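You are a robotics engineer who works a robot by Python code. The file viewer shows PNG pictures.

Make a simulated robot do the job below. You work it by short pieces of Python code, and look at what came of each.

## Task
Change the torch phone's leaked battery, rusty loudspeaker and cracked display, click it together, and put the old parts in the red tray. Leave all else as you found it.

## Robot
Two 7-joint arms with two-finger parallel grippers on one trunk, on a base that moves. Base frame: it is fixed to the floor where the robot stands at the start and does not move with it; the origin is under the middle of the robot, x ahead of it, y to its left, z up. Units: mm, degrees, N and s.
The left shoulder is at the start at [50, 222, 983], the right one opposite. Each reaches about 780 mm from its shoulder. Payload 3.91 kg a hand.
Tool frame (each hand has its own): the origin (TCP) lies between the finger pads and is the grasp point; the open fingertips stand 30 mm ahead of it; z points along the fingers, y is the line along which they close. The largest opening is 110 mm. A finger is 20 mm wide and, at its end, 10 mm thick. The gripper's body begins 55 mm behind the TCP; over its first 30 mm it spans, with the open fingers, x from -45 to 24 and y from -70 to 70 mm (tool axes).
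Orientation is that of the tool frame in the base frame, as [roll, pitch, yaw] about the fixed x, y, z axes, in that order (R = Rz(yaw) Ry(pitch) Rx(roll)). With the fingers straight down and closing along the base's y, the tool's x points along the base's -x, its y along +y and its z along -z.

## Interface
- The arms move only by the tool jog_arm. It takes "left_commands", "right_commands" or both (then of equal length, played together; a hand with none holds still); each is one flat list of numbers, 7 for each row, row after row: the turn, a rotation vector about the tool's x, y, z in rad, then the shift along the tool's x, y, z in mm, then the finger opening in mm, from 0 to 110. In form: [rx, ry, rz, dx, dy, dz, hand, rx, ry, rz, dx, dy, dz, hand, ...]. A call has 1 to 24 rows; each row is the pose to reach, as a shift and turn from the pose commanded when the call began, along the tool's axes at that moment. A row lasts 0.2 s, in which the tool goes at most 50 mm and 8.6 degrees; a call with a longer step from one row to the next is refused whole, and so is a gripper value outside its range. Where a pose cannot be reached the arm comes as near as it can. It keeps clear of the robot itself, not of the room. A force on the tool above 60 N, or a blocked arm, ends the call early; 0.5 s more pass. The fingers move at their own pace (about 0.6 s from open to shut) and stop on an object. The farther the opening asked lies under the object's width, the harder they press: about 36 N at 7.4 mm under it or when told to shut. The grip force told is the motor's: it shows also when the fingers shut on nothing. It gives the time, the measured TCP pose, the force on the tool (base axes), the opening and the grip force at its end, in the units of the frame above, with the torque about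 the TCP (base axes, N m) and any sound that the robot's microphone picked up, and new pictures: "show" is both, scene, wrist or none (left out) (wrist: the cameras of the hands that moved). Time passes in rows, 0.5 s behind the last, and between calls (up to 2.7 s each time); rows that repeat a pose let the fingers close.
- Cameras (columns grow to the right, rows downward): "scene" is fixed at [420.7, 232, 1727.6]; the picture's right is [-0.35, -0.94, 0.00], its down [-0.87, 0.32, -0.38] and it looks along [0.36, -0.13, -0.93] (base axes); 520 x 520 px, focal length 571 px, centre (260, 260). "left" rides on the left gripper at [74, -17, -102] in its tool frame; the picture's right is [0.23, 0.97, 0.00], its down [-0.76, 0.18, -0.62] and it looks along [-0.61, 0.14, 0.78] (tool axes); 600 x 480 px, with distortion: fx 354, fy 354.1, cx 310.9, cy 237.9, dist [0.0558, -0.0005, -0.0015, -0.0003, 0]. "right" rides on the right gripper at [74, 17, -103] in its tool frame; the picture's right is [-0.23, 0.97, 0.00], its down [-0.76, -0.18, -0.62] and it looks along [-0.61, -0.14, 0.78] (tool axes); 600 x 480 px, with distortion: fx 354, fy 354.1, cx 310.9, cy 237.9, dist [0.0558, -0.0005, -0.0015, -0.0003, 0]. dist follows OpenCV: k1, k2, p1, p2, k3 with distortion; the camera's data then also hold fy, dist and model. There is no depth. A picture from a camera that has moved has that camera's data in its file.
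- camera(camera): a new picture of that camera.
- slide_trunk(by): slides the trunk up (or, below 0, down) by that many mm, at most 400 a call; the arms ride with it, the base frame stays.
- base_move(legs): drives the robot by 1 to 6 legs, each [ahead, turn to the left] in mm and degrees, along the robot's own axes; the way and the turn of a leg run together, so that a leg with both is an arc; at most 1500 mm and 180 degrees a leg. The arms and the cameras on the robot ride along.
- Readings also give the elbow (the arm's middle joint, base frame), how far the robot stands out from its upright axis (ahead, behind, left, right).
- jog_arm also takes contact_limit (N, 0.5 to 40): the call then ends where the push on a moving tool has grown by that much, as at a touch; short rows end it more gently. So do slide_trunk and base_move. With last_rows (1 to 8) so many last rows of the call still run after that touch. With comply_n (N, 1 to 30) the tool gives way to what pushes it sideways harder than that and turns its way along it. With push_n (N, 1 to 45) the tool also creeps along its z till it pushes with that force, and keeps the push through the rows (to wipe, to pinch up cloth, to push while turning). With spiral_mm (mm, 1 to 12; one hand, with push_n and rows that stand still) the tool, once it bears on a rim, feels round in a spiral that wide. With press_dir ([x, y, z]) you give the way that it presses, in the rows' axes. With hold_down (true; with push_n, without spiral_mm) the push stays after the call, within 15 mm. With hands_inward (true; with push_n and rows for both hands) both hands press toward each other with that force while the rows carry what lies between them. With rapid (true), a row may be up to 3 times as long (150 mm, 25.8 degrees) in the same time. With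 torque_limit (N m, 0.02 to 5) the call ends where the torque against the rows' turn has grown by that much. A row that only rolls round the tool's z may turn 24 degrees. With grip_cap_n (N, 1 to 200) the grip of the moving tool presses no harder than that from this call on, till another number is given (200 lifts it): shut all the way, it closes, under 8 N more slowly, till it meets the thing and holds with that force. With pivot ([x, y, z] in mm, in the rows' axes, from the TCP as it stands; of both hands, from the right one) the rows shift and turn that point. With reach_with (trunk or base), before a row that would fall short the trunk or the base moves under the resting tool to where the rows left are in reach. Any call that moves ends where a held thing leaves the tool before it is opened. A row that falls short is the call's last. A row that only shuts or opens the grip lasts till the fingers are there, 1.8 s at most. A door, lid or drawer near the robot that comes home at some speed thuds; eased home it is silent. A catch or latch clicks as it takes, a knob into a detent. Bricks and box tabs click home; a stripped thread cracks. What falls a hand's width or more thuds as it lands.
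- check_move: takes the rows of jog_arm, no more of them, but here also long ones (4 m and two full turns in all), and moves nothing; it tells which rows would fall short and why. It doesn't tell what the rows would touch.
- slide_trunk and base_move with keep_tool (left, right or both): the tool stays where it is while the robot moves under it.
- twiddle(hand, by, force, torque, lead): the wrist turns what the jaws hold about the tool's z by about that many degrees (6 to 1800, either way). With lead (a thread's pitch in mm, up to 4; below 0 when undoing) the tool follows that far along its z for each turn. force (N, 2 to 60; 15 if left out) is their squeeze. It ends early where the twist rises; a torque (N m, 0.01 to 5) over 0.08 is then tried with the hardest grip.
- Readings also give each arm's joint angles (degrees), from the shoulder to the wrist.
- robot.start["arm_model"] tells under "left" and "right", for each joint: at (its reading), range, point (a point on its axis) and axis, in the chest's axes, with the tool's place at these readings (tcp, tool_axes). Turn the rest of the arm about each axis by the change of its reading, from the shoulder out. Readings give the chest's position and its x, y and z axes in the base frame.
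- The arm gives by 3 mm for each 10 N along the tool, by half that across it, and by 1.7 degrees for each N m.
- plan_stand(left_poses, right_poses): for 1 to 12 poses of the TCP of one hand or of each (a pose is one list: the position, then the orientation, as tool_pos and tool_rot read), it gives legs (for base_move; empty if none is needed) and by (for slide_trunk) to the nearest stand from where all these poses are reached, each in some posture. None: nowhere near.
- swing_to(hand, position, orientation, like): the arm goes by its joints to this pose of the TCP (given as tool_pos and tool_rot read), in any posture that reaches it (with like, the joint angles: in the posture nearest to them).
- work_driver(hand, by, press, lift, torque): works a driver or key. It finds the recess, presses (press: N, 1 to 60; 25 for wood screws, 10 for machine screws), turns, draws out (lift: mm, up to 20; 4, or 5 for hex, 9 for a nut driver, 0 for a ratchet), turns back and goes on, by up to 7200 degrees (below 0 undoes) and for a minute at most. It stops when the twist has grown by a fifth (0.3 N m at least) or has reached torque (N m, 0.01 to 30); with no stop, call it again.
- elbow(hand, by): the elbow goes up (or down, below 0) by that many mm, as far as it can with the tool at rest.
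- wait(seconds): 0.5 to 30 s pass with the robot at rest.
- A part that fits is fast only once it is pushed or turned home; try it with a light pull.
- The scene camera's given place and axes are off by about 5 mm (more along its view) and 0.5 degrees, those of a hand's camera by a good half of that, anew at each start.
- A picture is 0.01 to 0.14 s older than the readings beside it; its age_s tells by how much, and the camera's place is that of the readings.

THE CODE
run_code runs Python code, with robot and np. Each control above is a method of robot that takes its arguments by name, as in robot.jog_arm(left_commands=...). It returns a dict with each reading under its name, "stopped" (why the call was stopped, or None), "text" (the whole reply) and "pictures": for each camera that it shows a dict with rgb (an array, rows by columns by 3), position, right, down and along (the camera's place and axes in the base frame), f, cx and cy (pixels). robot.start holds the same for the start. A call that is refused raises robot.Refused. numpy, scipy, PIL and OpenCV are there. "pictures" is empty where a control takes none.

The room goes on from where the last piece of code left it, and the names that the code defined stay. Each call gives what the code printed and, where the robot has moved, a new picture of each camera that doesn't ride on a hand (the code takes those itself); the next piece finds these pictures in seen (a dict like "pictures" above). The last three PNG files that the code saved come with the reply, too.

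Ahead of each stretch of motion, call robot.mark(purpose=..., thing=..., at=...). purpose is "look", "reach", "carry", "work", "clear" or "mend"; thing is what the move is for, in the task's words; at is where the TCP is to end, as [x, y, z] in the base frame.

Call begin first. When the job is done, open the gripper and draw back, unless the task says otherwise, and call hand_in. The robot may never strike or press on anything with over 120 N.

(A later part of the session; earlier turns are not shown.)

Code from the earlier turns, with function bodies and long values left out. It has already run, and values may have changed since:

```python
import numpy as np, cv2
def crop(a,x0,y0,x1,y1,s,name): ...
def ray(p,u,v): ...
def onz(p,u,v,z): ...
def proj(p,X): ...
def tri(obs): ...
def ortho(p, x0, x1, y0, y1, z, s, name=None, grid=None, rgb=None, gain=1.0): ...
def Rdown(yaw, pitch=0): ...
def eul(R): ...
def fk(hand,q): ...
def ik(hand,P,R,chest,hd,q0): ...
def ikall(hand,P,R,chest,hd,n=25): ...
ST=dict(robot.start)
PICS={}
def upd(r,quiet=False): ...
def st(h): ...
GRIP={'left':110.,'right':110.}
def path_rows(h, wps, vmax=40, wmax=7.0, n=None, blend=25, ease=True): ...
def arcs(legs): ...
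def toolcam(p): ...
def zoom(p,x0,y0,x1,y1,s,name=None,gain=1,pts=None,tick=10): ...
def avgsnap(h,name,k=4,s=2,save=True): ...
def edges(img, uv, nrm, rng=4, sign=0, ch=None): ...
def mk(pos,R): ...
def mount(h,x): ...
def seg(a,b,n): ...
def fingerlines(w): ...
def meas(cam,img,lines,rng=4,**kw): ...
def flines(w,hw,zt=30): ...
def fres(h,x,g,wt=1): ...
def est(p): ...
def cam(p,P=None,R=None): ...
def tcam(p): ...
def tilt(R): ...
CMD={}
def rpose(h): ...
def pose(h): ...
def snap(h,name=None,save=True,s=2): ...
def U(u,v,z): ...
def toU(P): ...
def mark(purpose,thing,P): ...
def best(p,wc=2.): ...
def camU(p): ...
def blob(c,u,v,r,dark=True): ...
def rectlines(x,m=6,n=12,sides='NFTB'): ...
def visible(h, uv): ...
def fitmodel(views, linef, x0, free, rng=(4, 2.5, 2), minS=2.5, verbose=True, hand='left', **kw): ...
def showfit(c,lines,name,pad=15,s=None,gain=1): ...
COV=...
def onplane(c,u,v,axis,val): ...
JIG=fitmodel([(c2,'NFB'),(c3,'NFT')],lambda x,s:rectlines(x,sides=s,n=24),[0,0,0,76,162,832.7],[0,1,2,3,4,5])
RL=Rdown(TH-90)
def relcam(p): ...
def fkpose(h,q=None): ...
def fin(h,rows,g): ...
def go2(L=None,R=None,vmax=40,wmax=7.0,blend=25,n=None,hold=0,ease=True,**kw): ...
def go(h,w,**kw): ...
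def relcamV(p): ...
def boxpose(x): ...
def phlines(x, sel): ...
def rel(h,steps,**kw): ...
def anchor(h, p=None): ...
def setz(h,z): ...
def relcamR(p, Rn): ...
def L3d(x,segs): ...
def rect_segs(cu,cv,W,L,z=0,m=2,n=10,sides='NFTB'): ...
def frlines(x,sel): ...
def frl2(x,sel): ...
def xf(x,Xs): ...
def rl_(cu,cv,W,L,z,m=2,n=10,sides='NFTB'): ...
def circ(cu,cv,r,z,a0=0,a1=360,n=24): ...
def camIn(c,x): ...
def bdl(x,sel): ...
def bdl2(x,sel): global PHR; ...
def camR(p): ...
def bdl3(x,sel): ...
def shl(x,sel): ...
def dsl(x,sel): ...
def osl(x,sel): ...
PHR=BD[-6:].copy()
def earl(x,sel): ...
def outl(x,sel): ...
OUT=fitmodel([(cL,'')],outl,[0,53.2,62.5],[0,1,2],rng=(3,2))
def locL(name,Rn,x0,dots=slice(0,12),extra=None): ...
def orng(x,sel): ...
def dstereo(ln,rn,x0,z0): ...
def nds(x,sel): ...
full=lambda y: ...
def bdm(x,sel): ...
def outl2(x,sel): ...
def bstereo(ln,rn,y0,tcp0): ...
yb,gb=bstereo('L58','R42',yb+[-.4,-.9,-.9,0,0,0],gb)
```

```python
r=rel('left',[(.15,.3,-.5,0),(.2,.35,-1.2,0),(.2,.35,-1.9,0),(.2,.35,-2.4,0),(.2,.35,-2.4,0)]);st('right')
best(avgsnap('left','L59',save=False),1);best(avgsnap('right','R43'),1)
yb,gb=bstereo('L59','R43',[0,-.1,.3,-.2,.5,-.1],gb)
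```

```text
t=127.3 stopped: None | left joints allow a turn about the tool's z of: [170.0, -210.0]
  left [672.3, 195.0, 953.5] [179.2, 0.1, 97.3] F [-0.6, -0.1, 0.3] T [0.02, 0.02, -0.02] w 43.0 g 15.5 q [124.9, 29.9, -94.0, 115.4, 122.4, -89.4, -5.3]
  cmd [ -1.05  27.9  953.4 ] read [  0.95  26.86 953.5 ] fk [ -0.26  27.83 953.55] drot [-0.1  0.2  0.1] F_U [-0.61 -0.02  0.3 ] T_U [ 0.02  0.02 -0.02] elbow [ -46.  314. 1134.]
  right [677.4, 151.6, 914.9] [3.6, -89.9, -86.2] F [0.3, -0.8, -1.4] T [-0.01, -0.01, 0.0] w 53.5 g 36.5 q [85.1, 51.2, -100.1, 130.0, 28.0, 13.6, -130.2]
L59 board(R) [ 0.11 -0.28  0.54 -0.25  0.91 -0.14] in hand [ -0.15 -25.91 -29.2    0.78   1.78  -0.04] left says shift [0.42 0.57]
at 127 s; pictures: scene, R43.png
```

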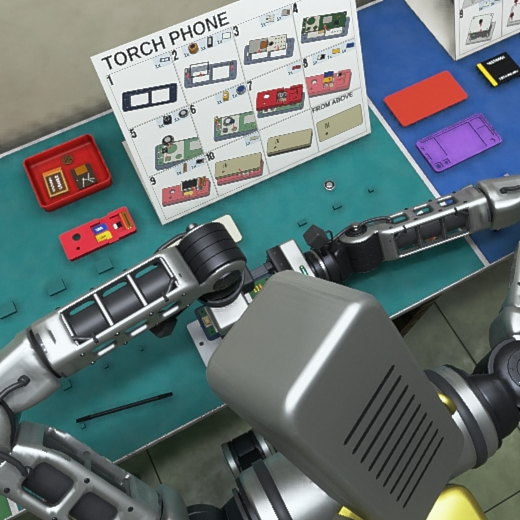

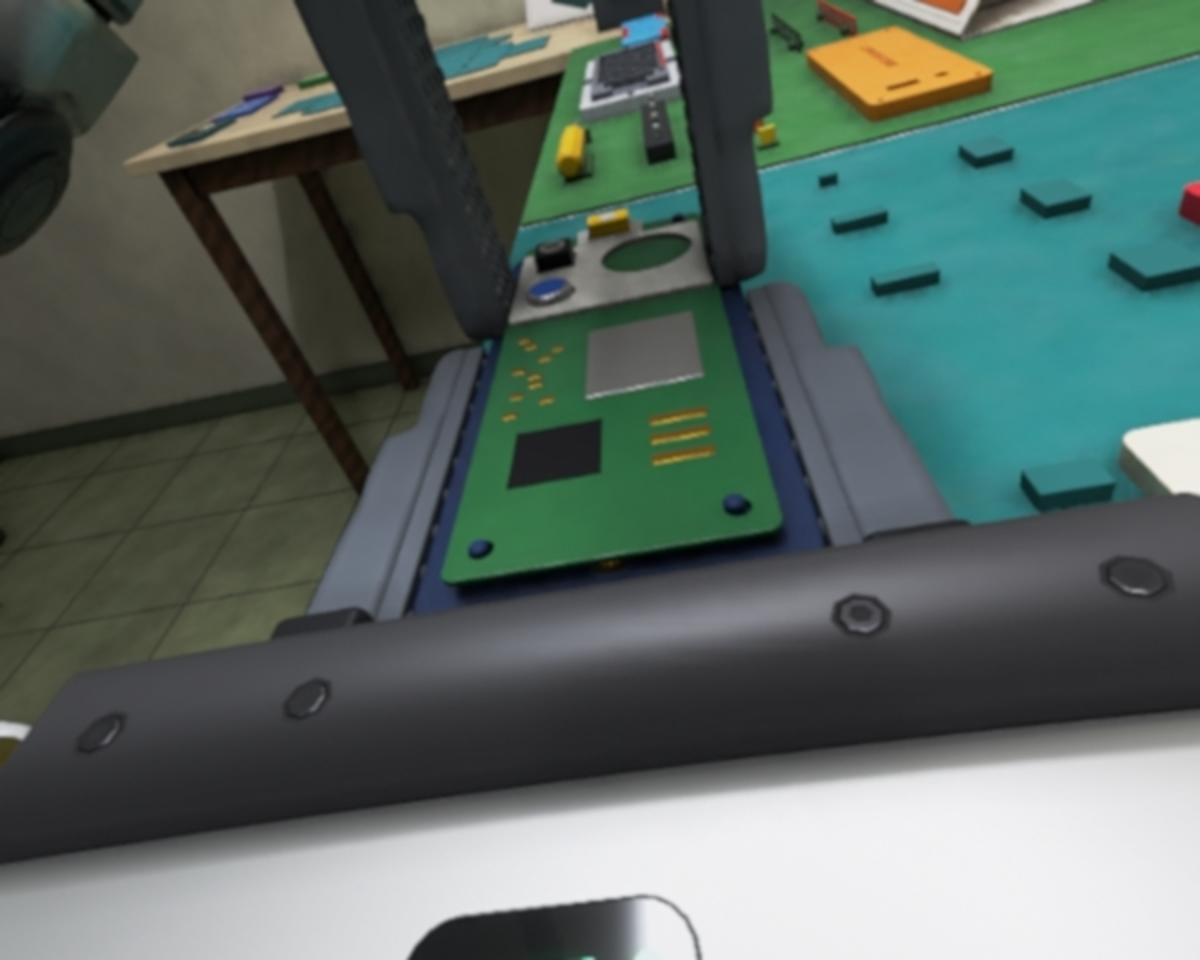

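```python
mark('clear','main board',U(-1,27.9,953.4))
r=rel('left',[(0,0,0,60)]);st('right')
best(avgsnap('left','L60'),1);best(avgsnap('right','R44'),1)
yb2,gb2=bstereo('L60','R44',[0,-.1,0,0,0,-.1],gb)
def tipz(rn,u0,v,w,z0):
    c=camIn(relcamV(PICS[rn]),PHR);out=[]
    for s in(-1,1):
        X=seg([u0+s*(w/2+1.5),v-9.5,z0],[u0+s*(w/2+4.5),v-9.5,z0],4)
        q,n,sg,d=meas(c,c['f32'],[X],4)[0];out.append([round(float(onplane(c,*p,1,v-9.5)[2]),2) for p in q])
    print(rn,'tip z near/far',out)
tipz('R28',-.3,26.85,36.8,-.7);tipz('R43',0.3,26.3,43,0.5);tipz('R44',0.3,26.3,60,0.5)
```

```text
t=127.9 stopped: None | left joints allow a turn about the tool's z of: [170.0, -210.0]
  left [672.4, 194.9, 953.4] [178.9, 0.0, 97.5] F [0.3, 0.2, 1.5] T [-0.01, 0.0, 0.01] w 60.1 g 0.0 q [125.1, 29.8, -94.0, 115.6, 122.1, -89.3, -5.0]
  cmd [ -1.05  27.9  953.4 ] read [  1.04  26.75 953.4 ] fk [ -0.23  27.44 953.8 ] drot [ 0.  -0.1  0.3] F_U [0.32 0.16 1.5 ] T_U [-0.01  0.    0.01] elbow [ -48.  314. 1137.]
  right [677.2, 151.8, 915.0] [-5.1, -90.0, -77.7] F [0.7, 0.5, -0.6] T [-0.01, 0.01, 0.01] w 53.5 g 35.5 q [85.0, 51.2, -100.0, 130.0, 28.0, 13.5, -130.2]
L60 board(R) [ 0.24 -0.25 -0.01  0.01 -0.09 -0.24] in hand [ -0.51 -25.73 -29.71   0.82   1.28  -0.17] left says shift [0.32 0.46]
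R28 tip z near/far [[-0.82, -0.83, -0.84, -0.87], [-0.97, -0.94, -0.96, -0.96]]
R43 tip z near/far [[1.54, -0.28, -0.52, 0.17], [0.68, 0.7, 0.9, 0.67]]
R44 tip z near/far [[-0.71, -0.57, -0.41, -0.4], [0.41, 0.44, 0.47, 0.59]]
at 128 s; pictures: scene, L60.png, R44.png
```

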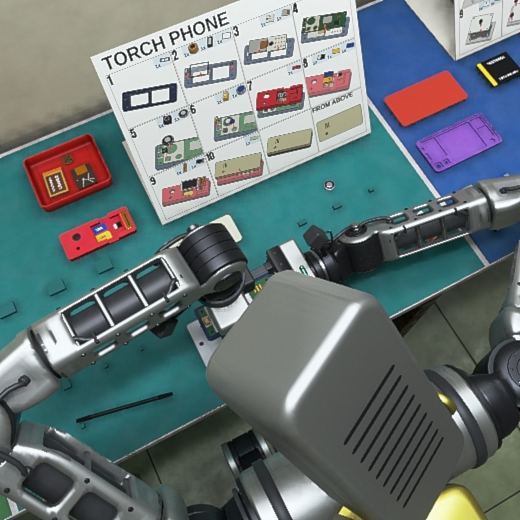

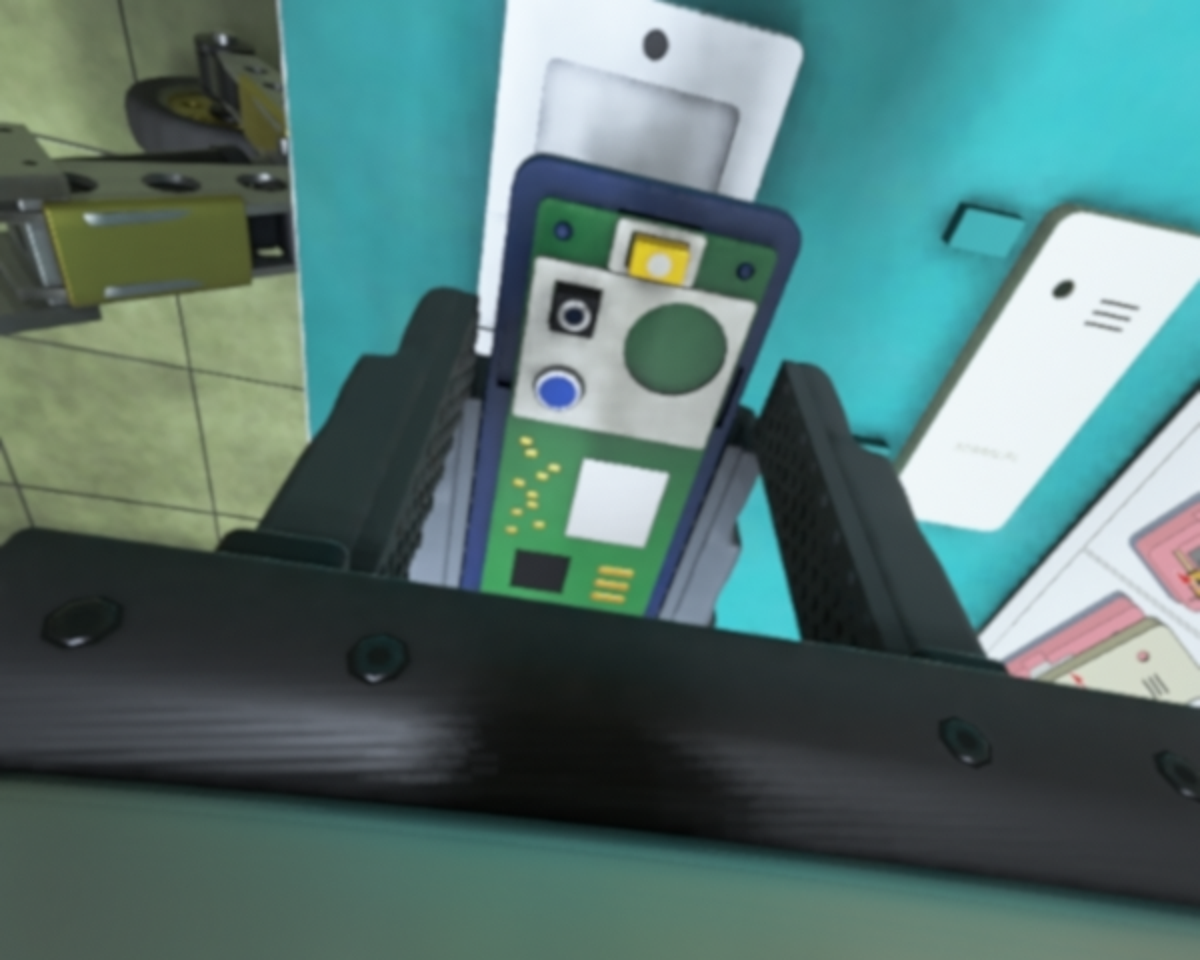

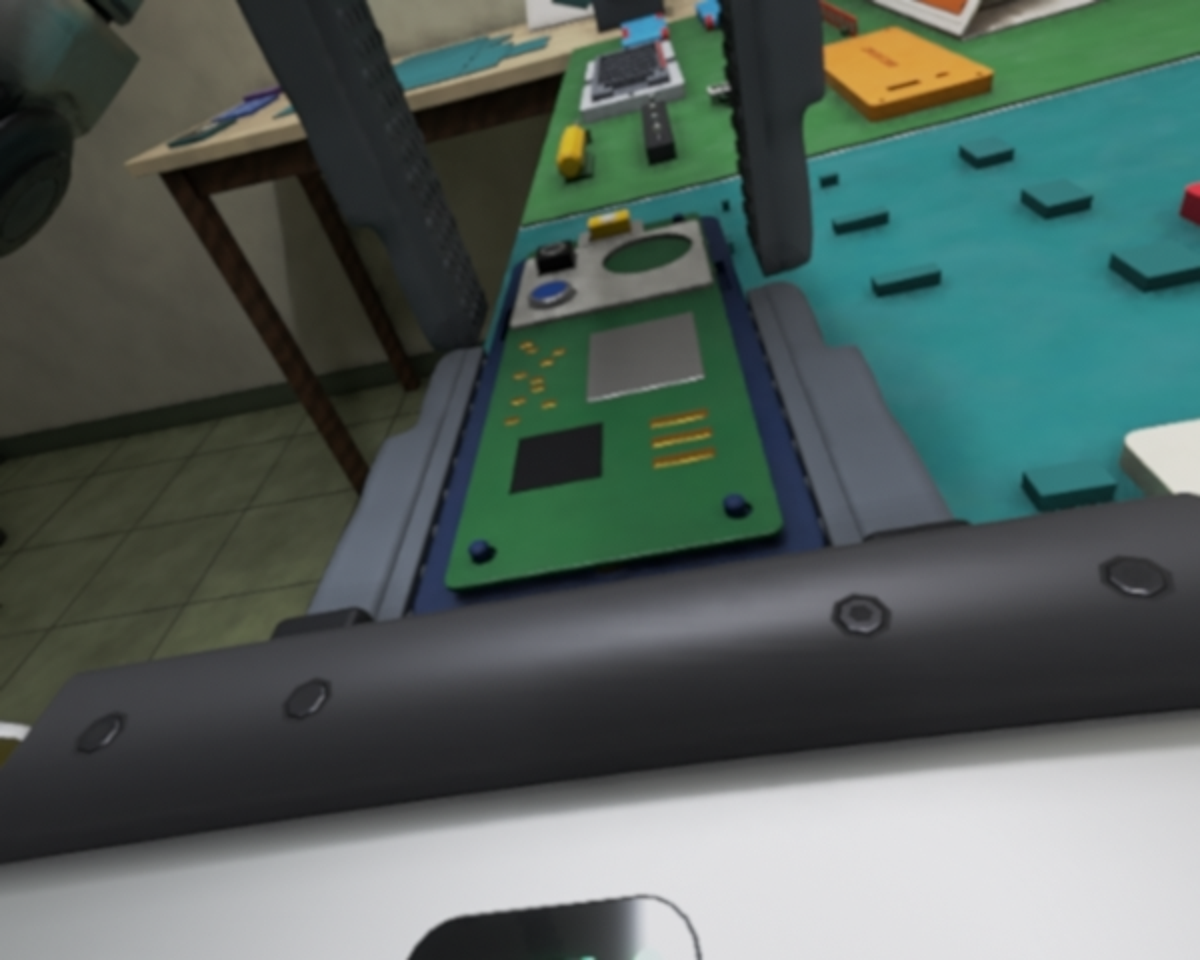

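```python
import inspect
print(toU(CMD['left'][0]) if isinstance(CMD['left'],(tuple,list)) else CMD['left'])
print(GRIP)
st('left'); st('right')
from PIL import Image
Image.fromarray(PICS['L60']['rgb'].astype(np.uint8)).save('a.png')
Image.fromarray(PICS['R44']['rgb'].astype(np.uint8)).save('b.png')
```

```text
[ -1.05  27.9  953.4 ]
{'left': 60.0, 'right': 0.0}
  left [672.4, 194.9, 953.4] [178.9, 0.0, 97.5] F [0.3, 0.2, 1.5] T [-0.01, 0.0, 0.01] w 60.1 g 0.0 q [125.1, 29.8, -94.0, 115.6, 122.1, -89.3, -5.0]
  right [677.2, 151.8, 915.0] [-5.1, -90.0, -77.7] F [0.7, 0.5, -0.6] T [-0.01, 0.01, 0.01] w 53.5 g 35.5 q [85.0, 51.2, -100.0, 130.0, 28.0, 13.5, -130.2]
at 128 s; pictures: a.png, b.png
```

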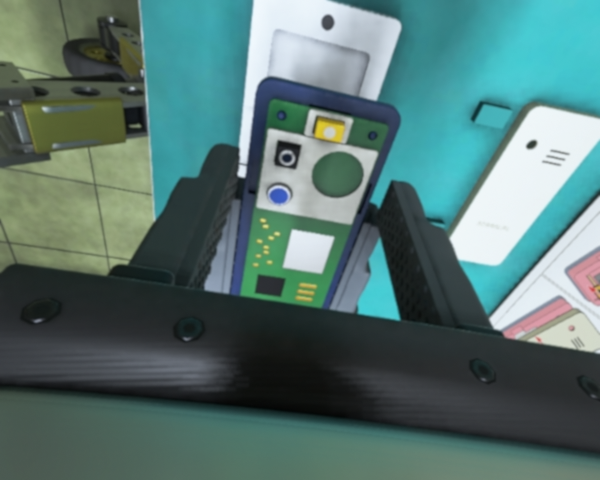

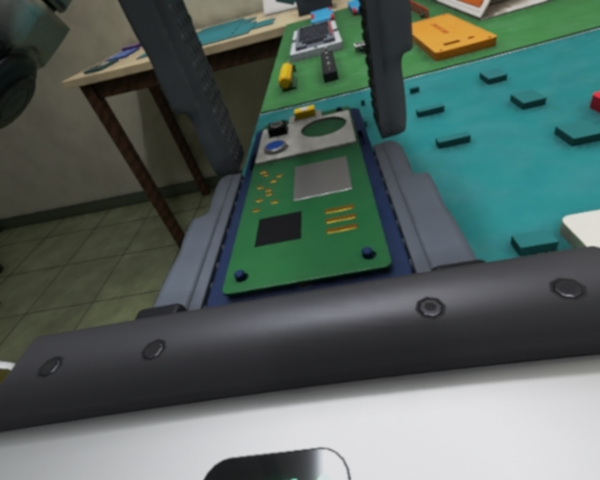

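```python
mark('reach','front shell of the phone',U(-1.05,27.9,950.5))
r=rel('left',[(0,0,-1.5,60,(0,.5,0)),(0,0,-2.9,60,(0,1,0))],contact_limit=6)
print(r['stopped']);st('left');st('right')
best(avgsnap('left','L61'),1);best(avgsnap('right','R45'),1)
tipz('R45',0.4,26.3,60,-2.9)
```

```text
t=128.6 stopped: None | left joints allow a turn about the tool's z of: [170.0, -210.0]
  left [671.2, 196.9, 950.5] [179.9, 0.1, 97.4] F [-0.6, 0.3, 0.1] T [-0.01, 0.02, 0.03] w 60.1 g 0.0 q [124.5, 29.9, -94.1, 115.4, 122.4, -89.3, -5.3]
  cmd [ -1.05  27.9  950.5 ] read [  0.1   28.89 950.5 ] fk [ -0.22  27.85 951.21] drot [-0.1 -0.1  0.2] F_U [-0.56  0.37  0.1 ] T_U [-0.01  0.02  0.03] elbow [ -46.  314. 1133.]
None
  left [671.2, 196.9, 950.5] [179.9, 0.1, 97.4] F [-0.6, 0.3, 0.1] T [-0.01, 0.02, 0.03] w 60.1 g 0.0 q [124.5, 29.9, -94.1, 115.4, 122.4, -89.3, -5.3]
  right [677.3, 151.8, 915.0] [-0.2, -89.9, -82.5] F [0.4, -0.2, -0.8] T [-0.02, -0.04, -0.01] w 53.5 g 35.7 q [85.0, 51.2, -100.1, 130.0, 28.0, 13.5, -130.2]
R45 tip z near/far [[-0.94, -0.94, -1.05, -1.05], [-1.05, -1.05, -1.1, -1.33]]
at 129 s; pictures: scene, L61.png, R45.png
```

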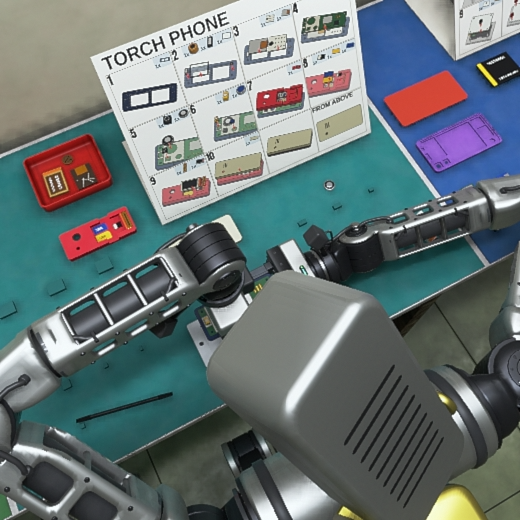

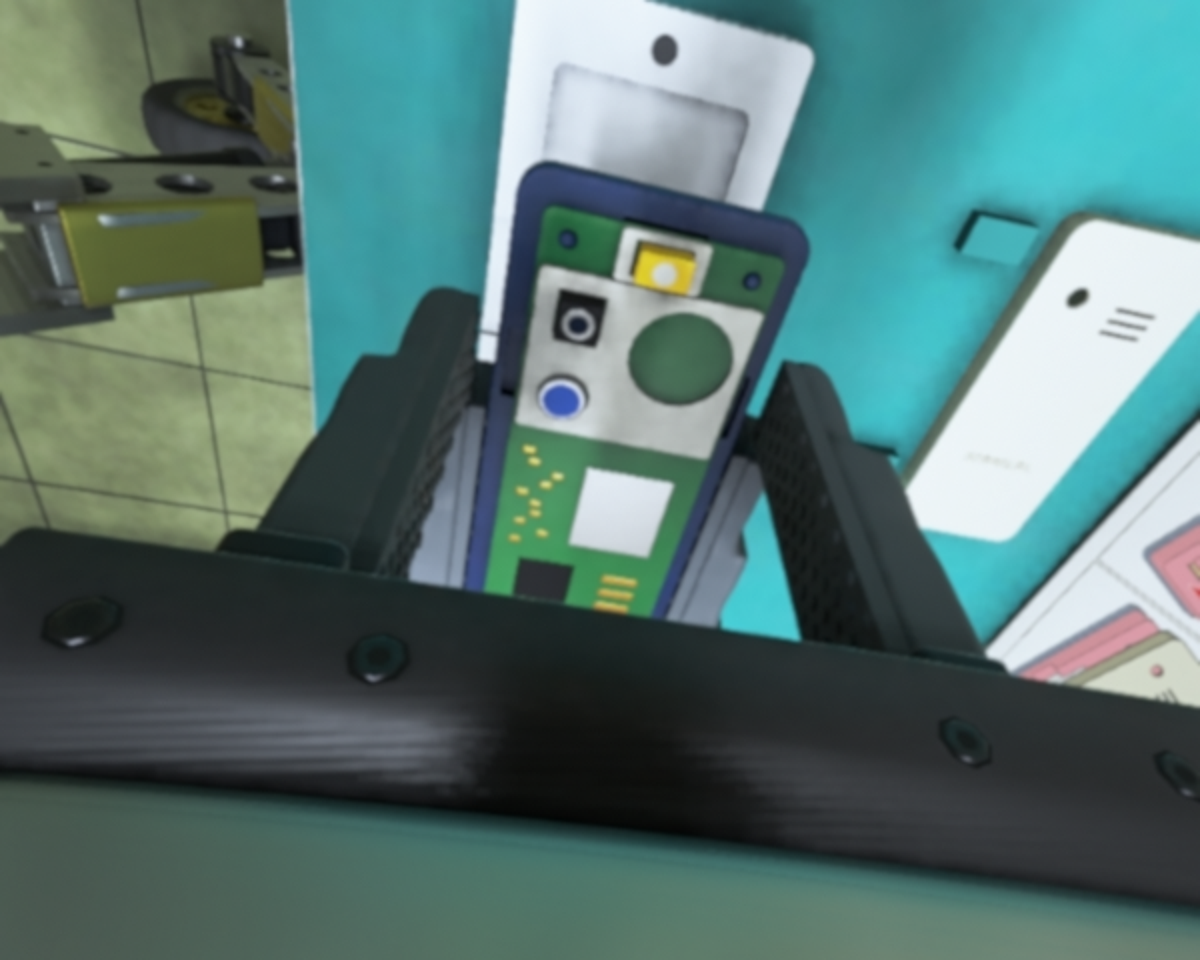

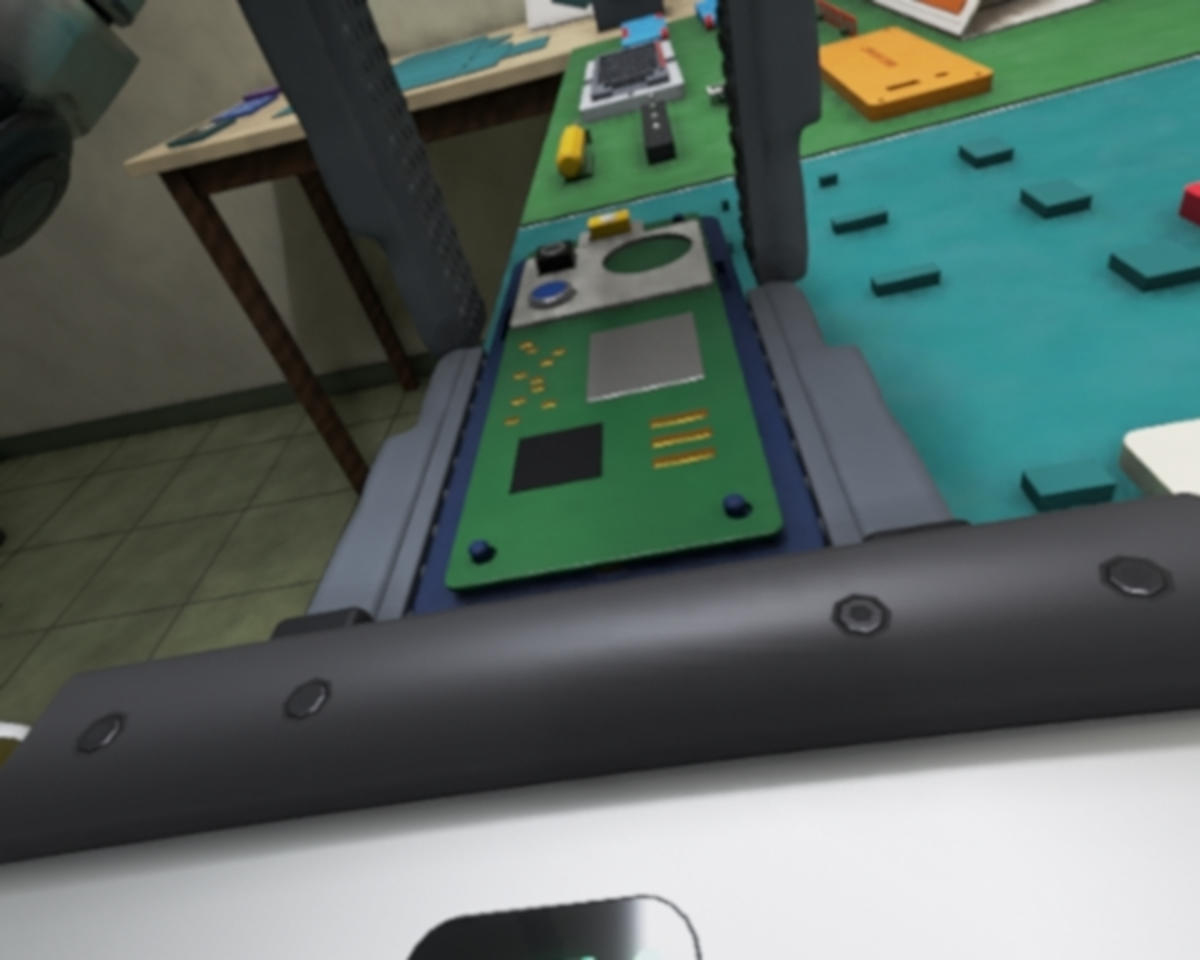

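```python
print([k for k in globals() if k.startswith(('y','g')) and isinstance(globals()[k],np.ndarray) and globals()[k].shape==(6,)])
y0=np.zeros(6)
for ln,rn in(('L60','R44'),('L61','R45')):
    try:
        yy,gg=bstereo(ln,rn,y0 if ln=='L60' else yy,None if ln=='L60' else gg+np.array([0,0,2.9,0,0,0]))
    except Exception as e: print(e)
tipz('R44',0.4,26.3,60,0)
zoom(PICS['R45'],190,100,430,220,5,'a.png',gain=1.5)
zoom(PICS['R44'],190,100,430,220,5,'b.png',gain=1.5)
```

```text
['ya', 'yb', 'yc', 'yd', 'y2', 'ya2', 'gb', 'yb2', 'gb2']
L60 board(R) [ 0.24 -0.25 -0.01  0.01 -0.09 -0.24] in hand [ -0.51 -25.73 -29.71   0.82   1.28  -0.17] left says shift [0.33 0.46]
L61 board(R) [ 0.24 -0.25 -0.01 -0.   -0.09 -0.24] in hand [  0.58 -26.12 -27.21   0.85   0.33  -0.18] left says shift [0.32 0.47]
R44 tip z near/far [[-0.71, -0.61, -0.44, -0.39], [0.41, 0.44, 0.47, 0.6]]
at 129 s; pictures: a.png, b.png
```

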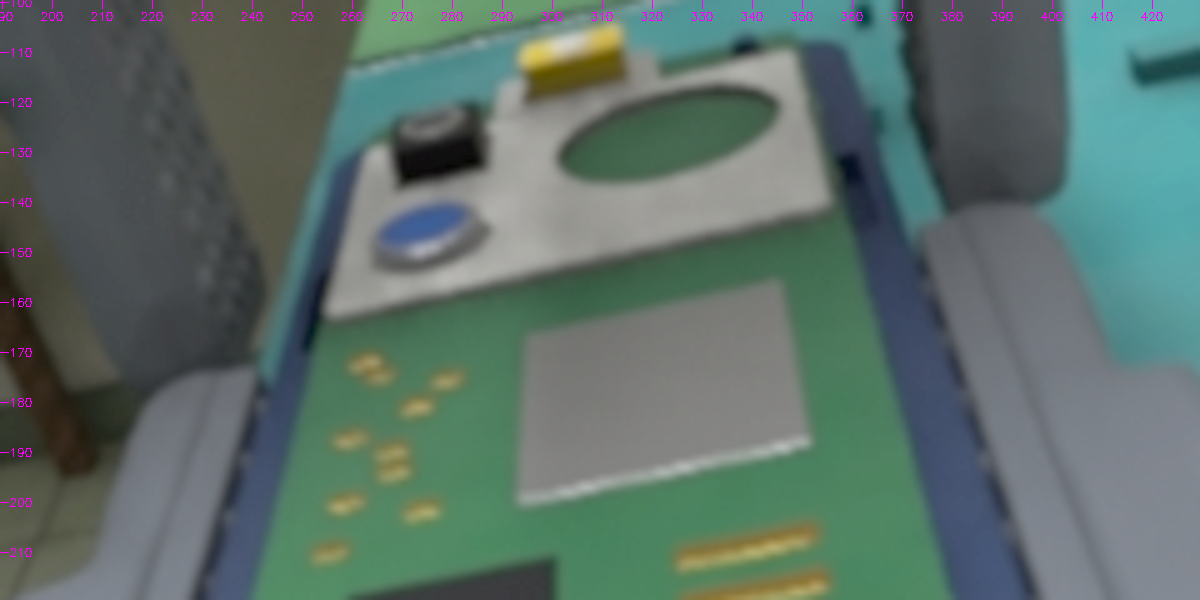

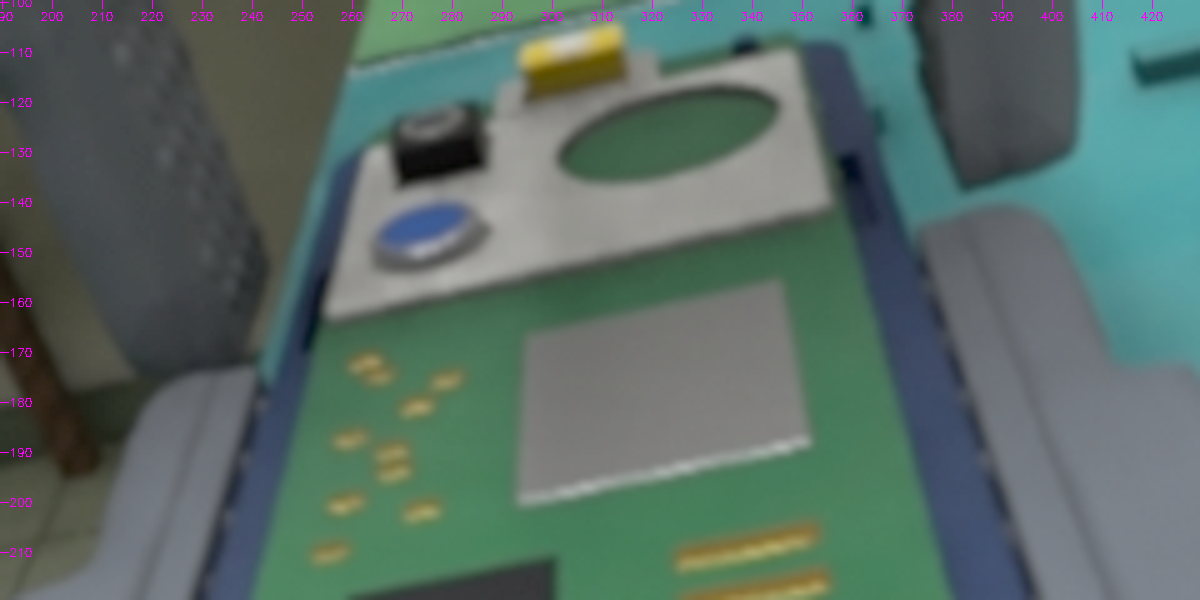

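```python
mark('reach','front shell of the phone',U(-0.8,27.9,950.0))
r=rel('left',[(0.25,0,-0.5,60),(0.25,0,-0.5,40)],grip_cap_n=18)
r=upd(robot.wait(seconds=0.5)) if ST['left_grip_force']<15 else r
st('left');st('right')
best(avgsnap('left','L62'),1);best(avgsnap('right','R46'),1)
yy,gg=bstereo('L62','R46',yy,gg)
```

```text
t=129.5 stopped: None | left joints allow a turn about the tool's z of: [170.0, -210.0]
  left [671.9, 196.2, 950.1] [179.9, 0.2, 97.4] F [-0.3, -0.6, 1.0] T [0.0, -0.02, -0.06] w 53.5 g 18.0 q [124.4, 29.9, -94.2, 115.5, 122.3, -89.2, -5.2]
  cmd [ -0.8  27.9 950. ] read [  0.7  28.1 950.1] fk [ -0.36  27.84 950.12] drot [-0.2 -0.1  0.2] F_U [-0.37 -0.56  1.  ] T_U [-0.   -0.02 -0.06] elbow [ -46.  314. 1133.]
  left [671.9, 196.2, 950.1] [179.9, 0.2, 97.4] F [-0.3, -0.6, 1.0] T [0.0, -0.02, -0.06] w 53.5 g 18.0 q [124.4, 29.9, -94.2, 115.5, 122.3, -89.2, -5.2]
  right [677.1, 151.7, 914.9] [0.8, -89.9, -83.4] F [-0.8, 1.0, -1.4] T [0.01, -0.03, 0.0] w 53.5 g 36.0 q [85.1, 51.2, -100.1, 130.0, 28.0, 13.6, -130.2]
L62 board(R) [ 0.19 -0.25 -0.   -0.   -0.12 -0.33] in hand [  0.12 -26.08 -26.29   0.91   0.2   -0.23] left says shift [0.33 0.45]
at 130 s; pictures: scene, L62.png, R46.png
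```

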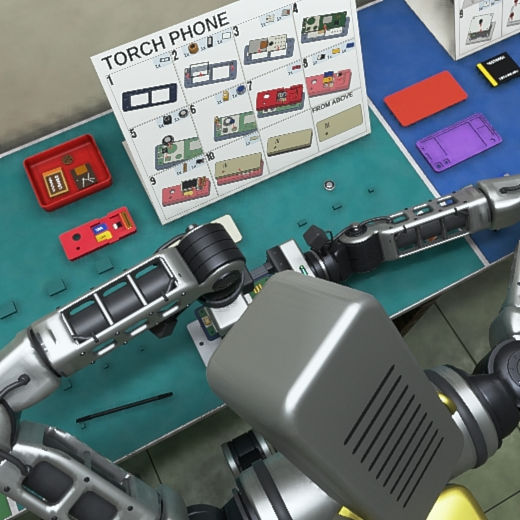

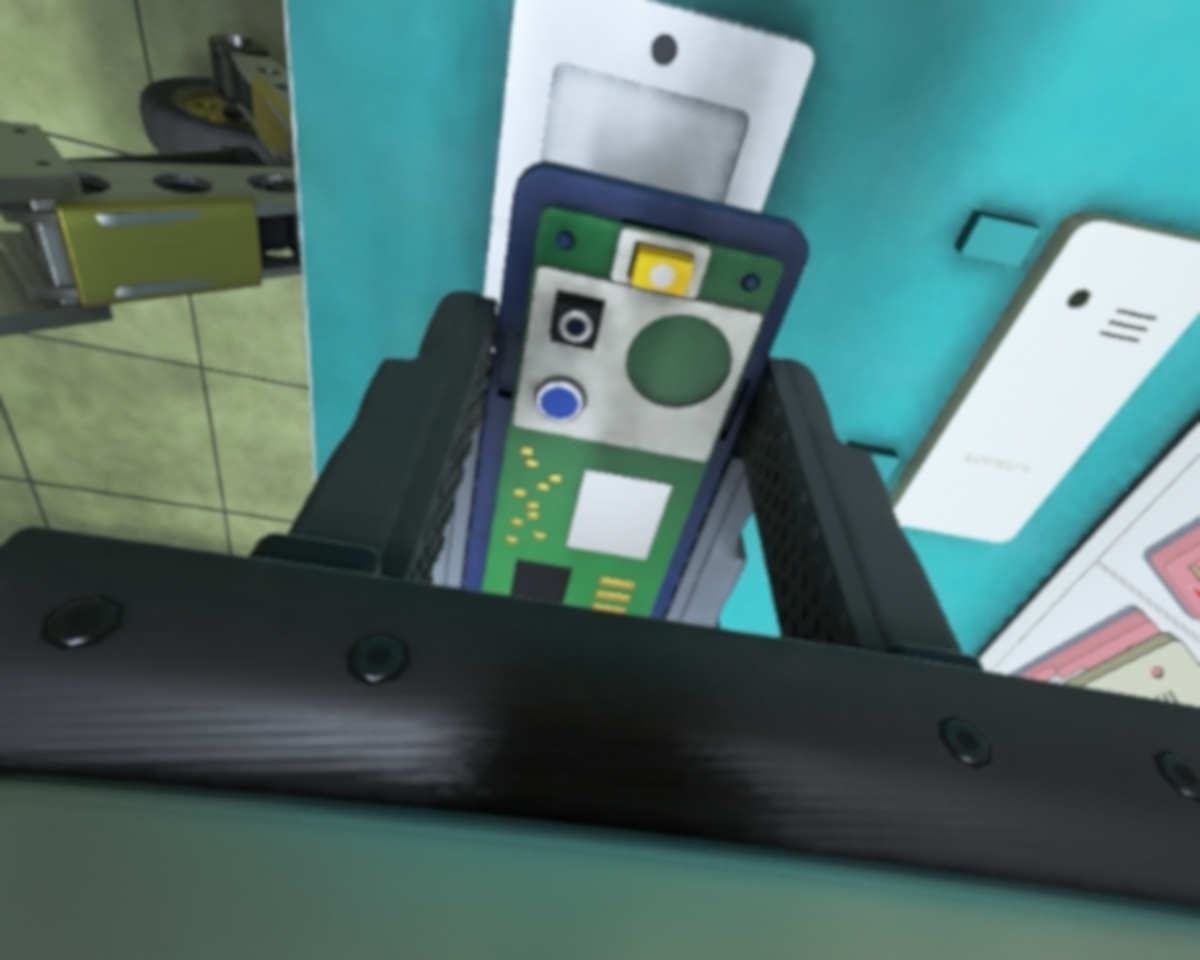

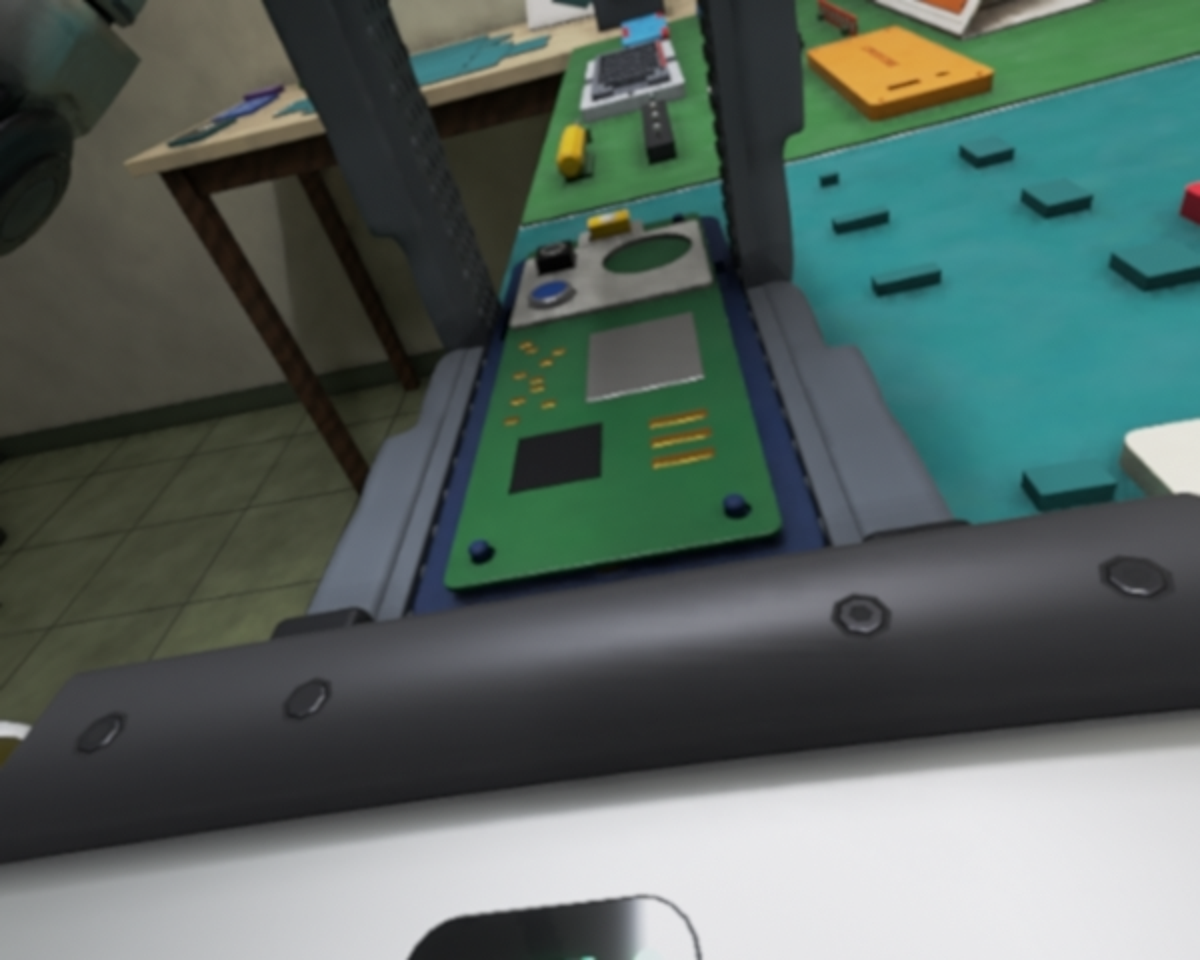

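```python
mark('clear','front shell of the phone',U(-0.6,-114.8,915.7))
r=rel('right',[(0,0,0,66),(0,0,0,66),(0,-8,0,66),(0,-28,0,66),(0,-55,0,66),(0,-82,0,66),(0,-100,0,66)])
st('left');st('right')
best(avgsnap('left','L63'),1);best(avgsnap('right','R47'),1)
c=relcamR(PICS['L63'],RL)
g3=fitmodel([(c,'L')],bdm,gg,[0,1,2],rng=(5,3),verbose=False);g3=fitmodel([(c,'Lc')],bdm,g3,[0,1,2,3,4,5],rng=(2,2),verbose=False);print(g3)
```

```text
t=131.5 stopped: None | right joints allow a turn about the tool's z of: [310.0, -130.0]
  right [688.0, 54.7, 917.1] [-4.2, -90.0, -78.4] F [-0.6, -0.1, 0.5] T [-0.01, 0.01, 0.0] w 66.5 g 0.0 q [99.0, 70.5, -115.4, 130.7, 15.4, 32.9, -118.1]
  cmd [  -0.6 -114.8  915.7] read [  -1.06 -114.3   917.1 ] fk [  -1.12 -114.35  916.61] drot [ 0.  -0.   0.2] F_U [-0.61 -0.02  0.5 ] T_U [-0.01  0.01  0.  ] elbow [-152. -537.  992.]
  left [671.8, 196.1, 950.0] [179.9, 0.1, 97.4] F [0.0, -0.4, -0.6] T [0.0, -0.01, 0.01] w 53.5 g 17.9 q [124.3, 29.9, -94.2, 115.5, 122.2, -89.2, -5.2]
  right [688.0, 54.7, 917.1] [-4.2, -90.0, -78.4] F [-0.6, -0.1, 0.5] T [-0.01, 0.01, 0.0] w 66.5 g 0.0 q [99.0, 70.5, -115.4, 130.7, 15.4, 32.9, -118.1]
[  0.11 -26.03 -26.23   0.95   0.19  -0.23]
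at 132 s; pictures: scene, L63.png, R47.png
```

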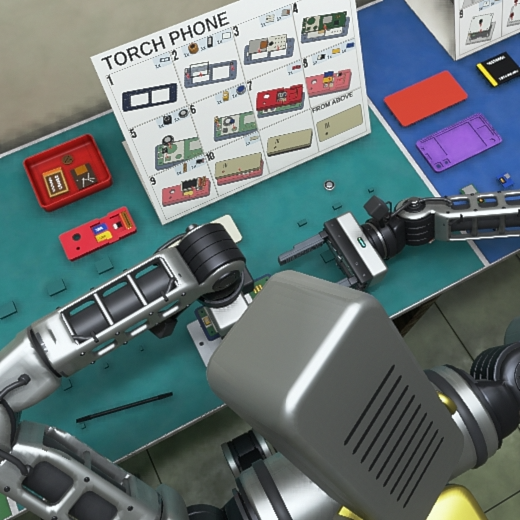

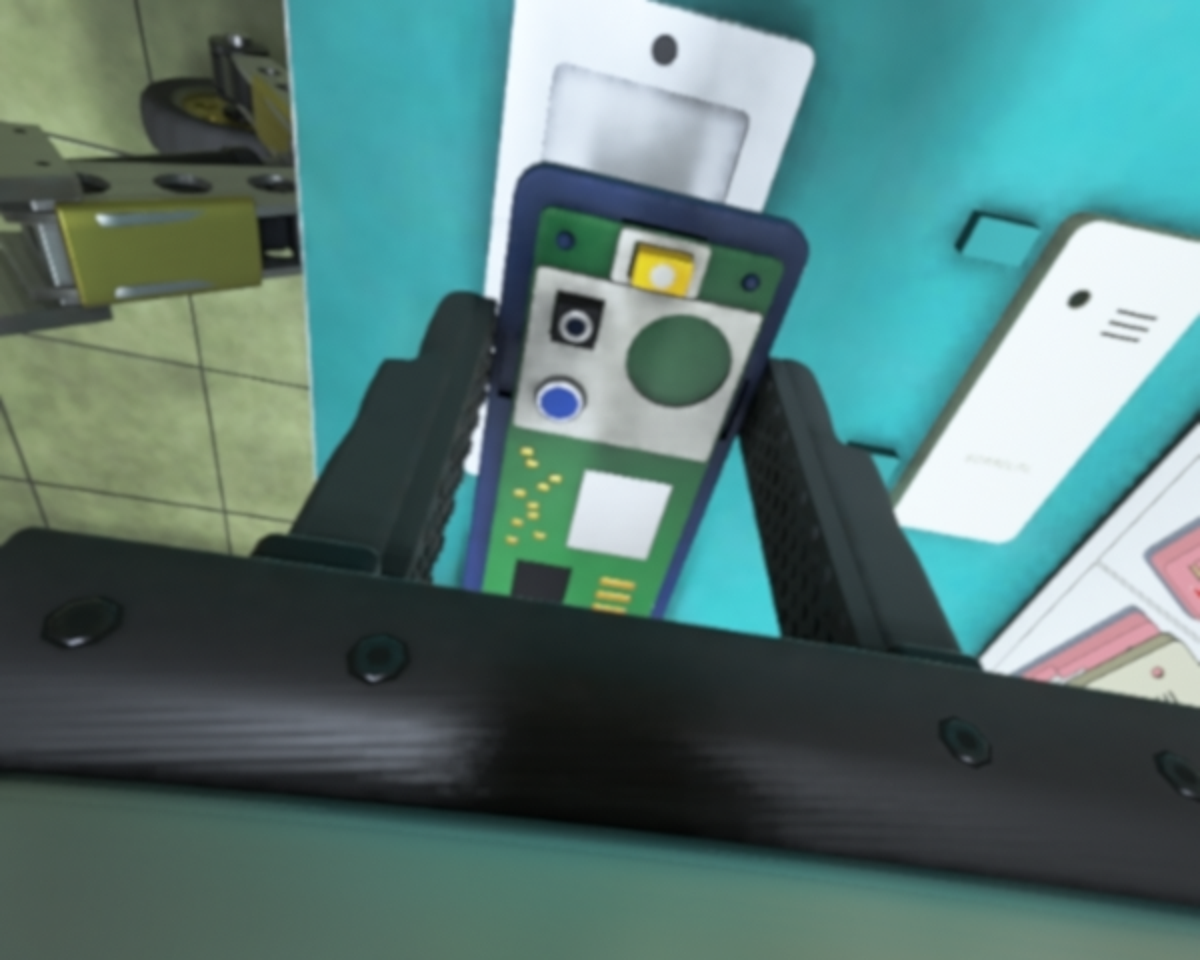

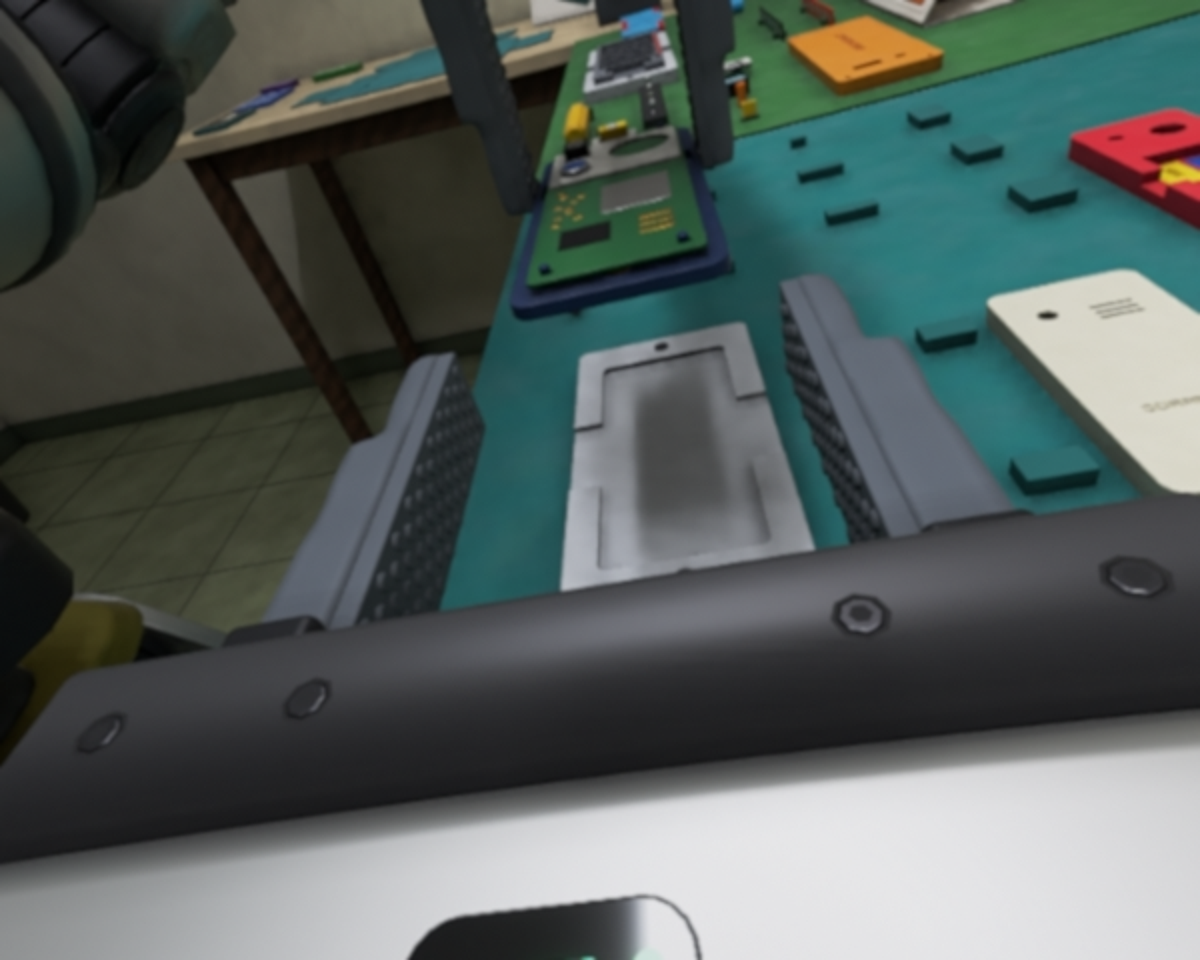

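```python
cr=camU(PICS['R47']);cl=camU(PICS['L63'])
zoom(PICS['R47'],265,150,425,305,7,'a.png',gain=1.2)
a=ortho(cr,-50,50,-90,90,832.3,6,None,grid=10);b=ortho(cl,-50,50,-90,90,832.3,6,None,grid=10)
Image.fromarray(np.vstack([a,b])).save('b.png')
zoom(PICS['R47'],215,50,385,170,7,'c.png',gain=1.6)
print(OUT,JIG,COV)
```

```text
[-0.01 53.15 62.35] [  0.36  -0.62   0.28  78.19 162.3  830.67] [  0.22   0.43   0.3   53.38 125.75 847.19]
at 132 s; pictures: a.png, b.png, c.png
```

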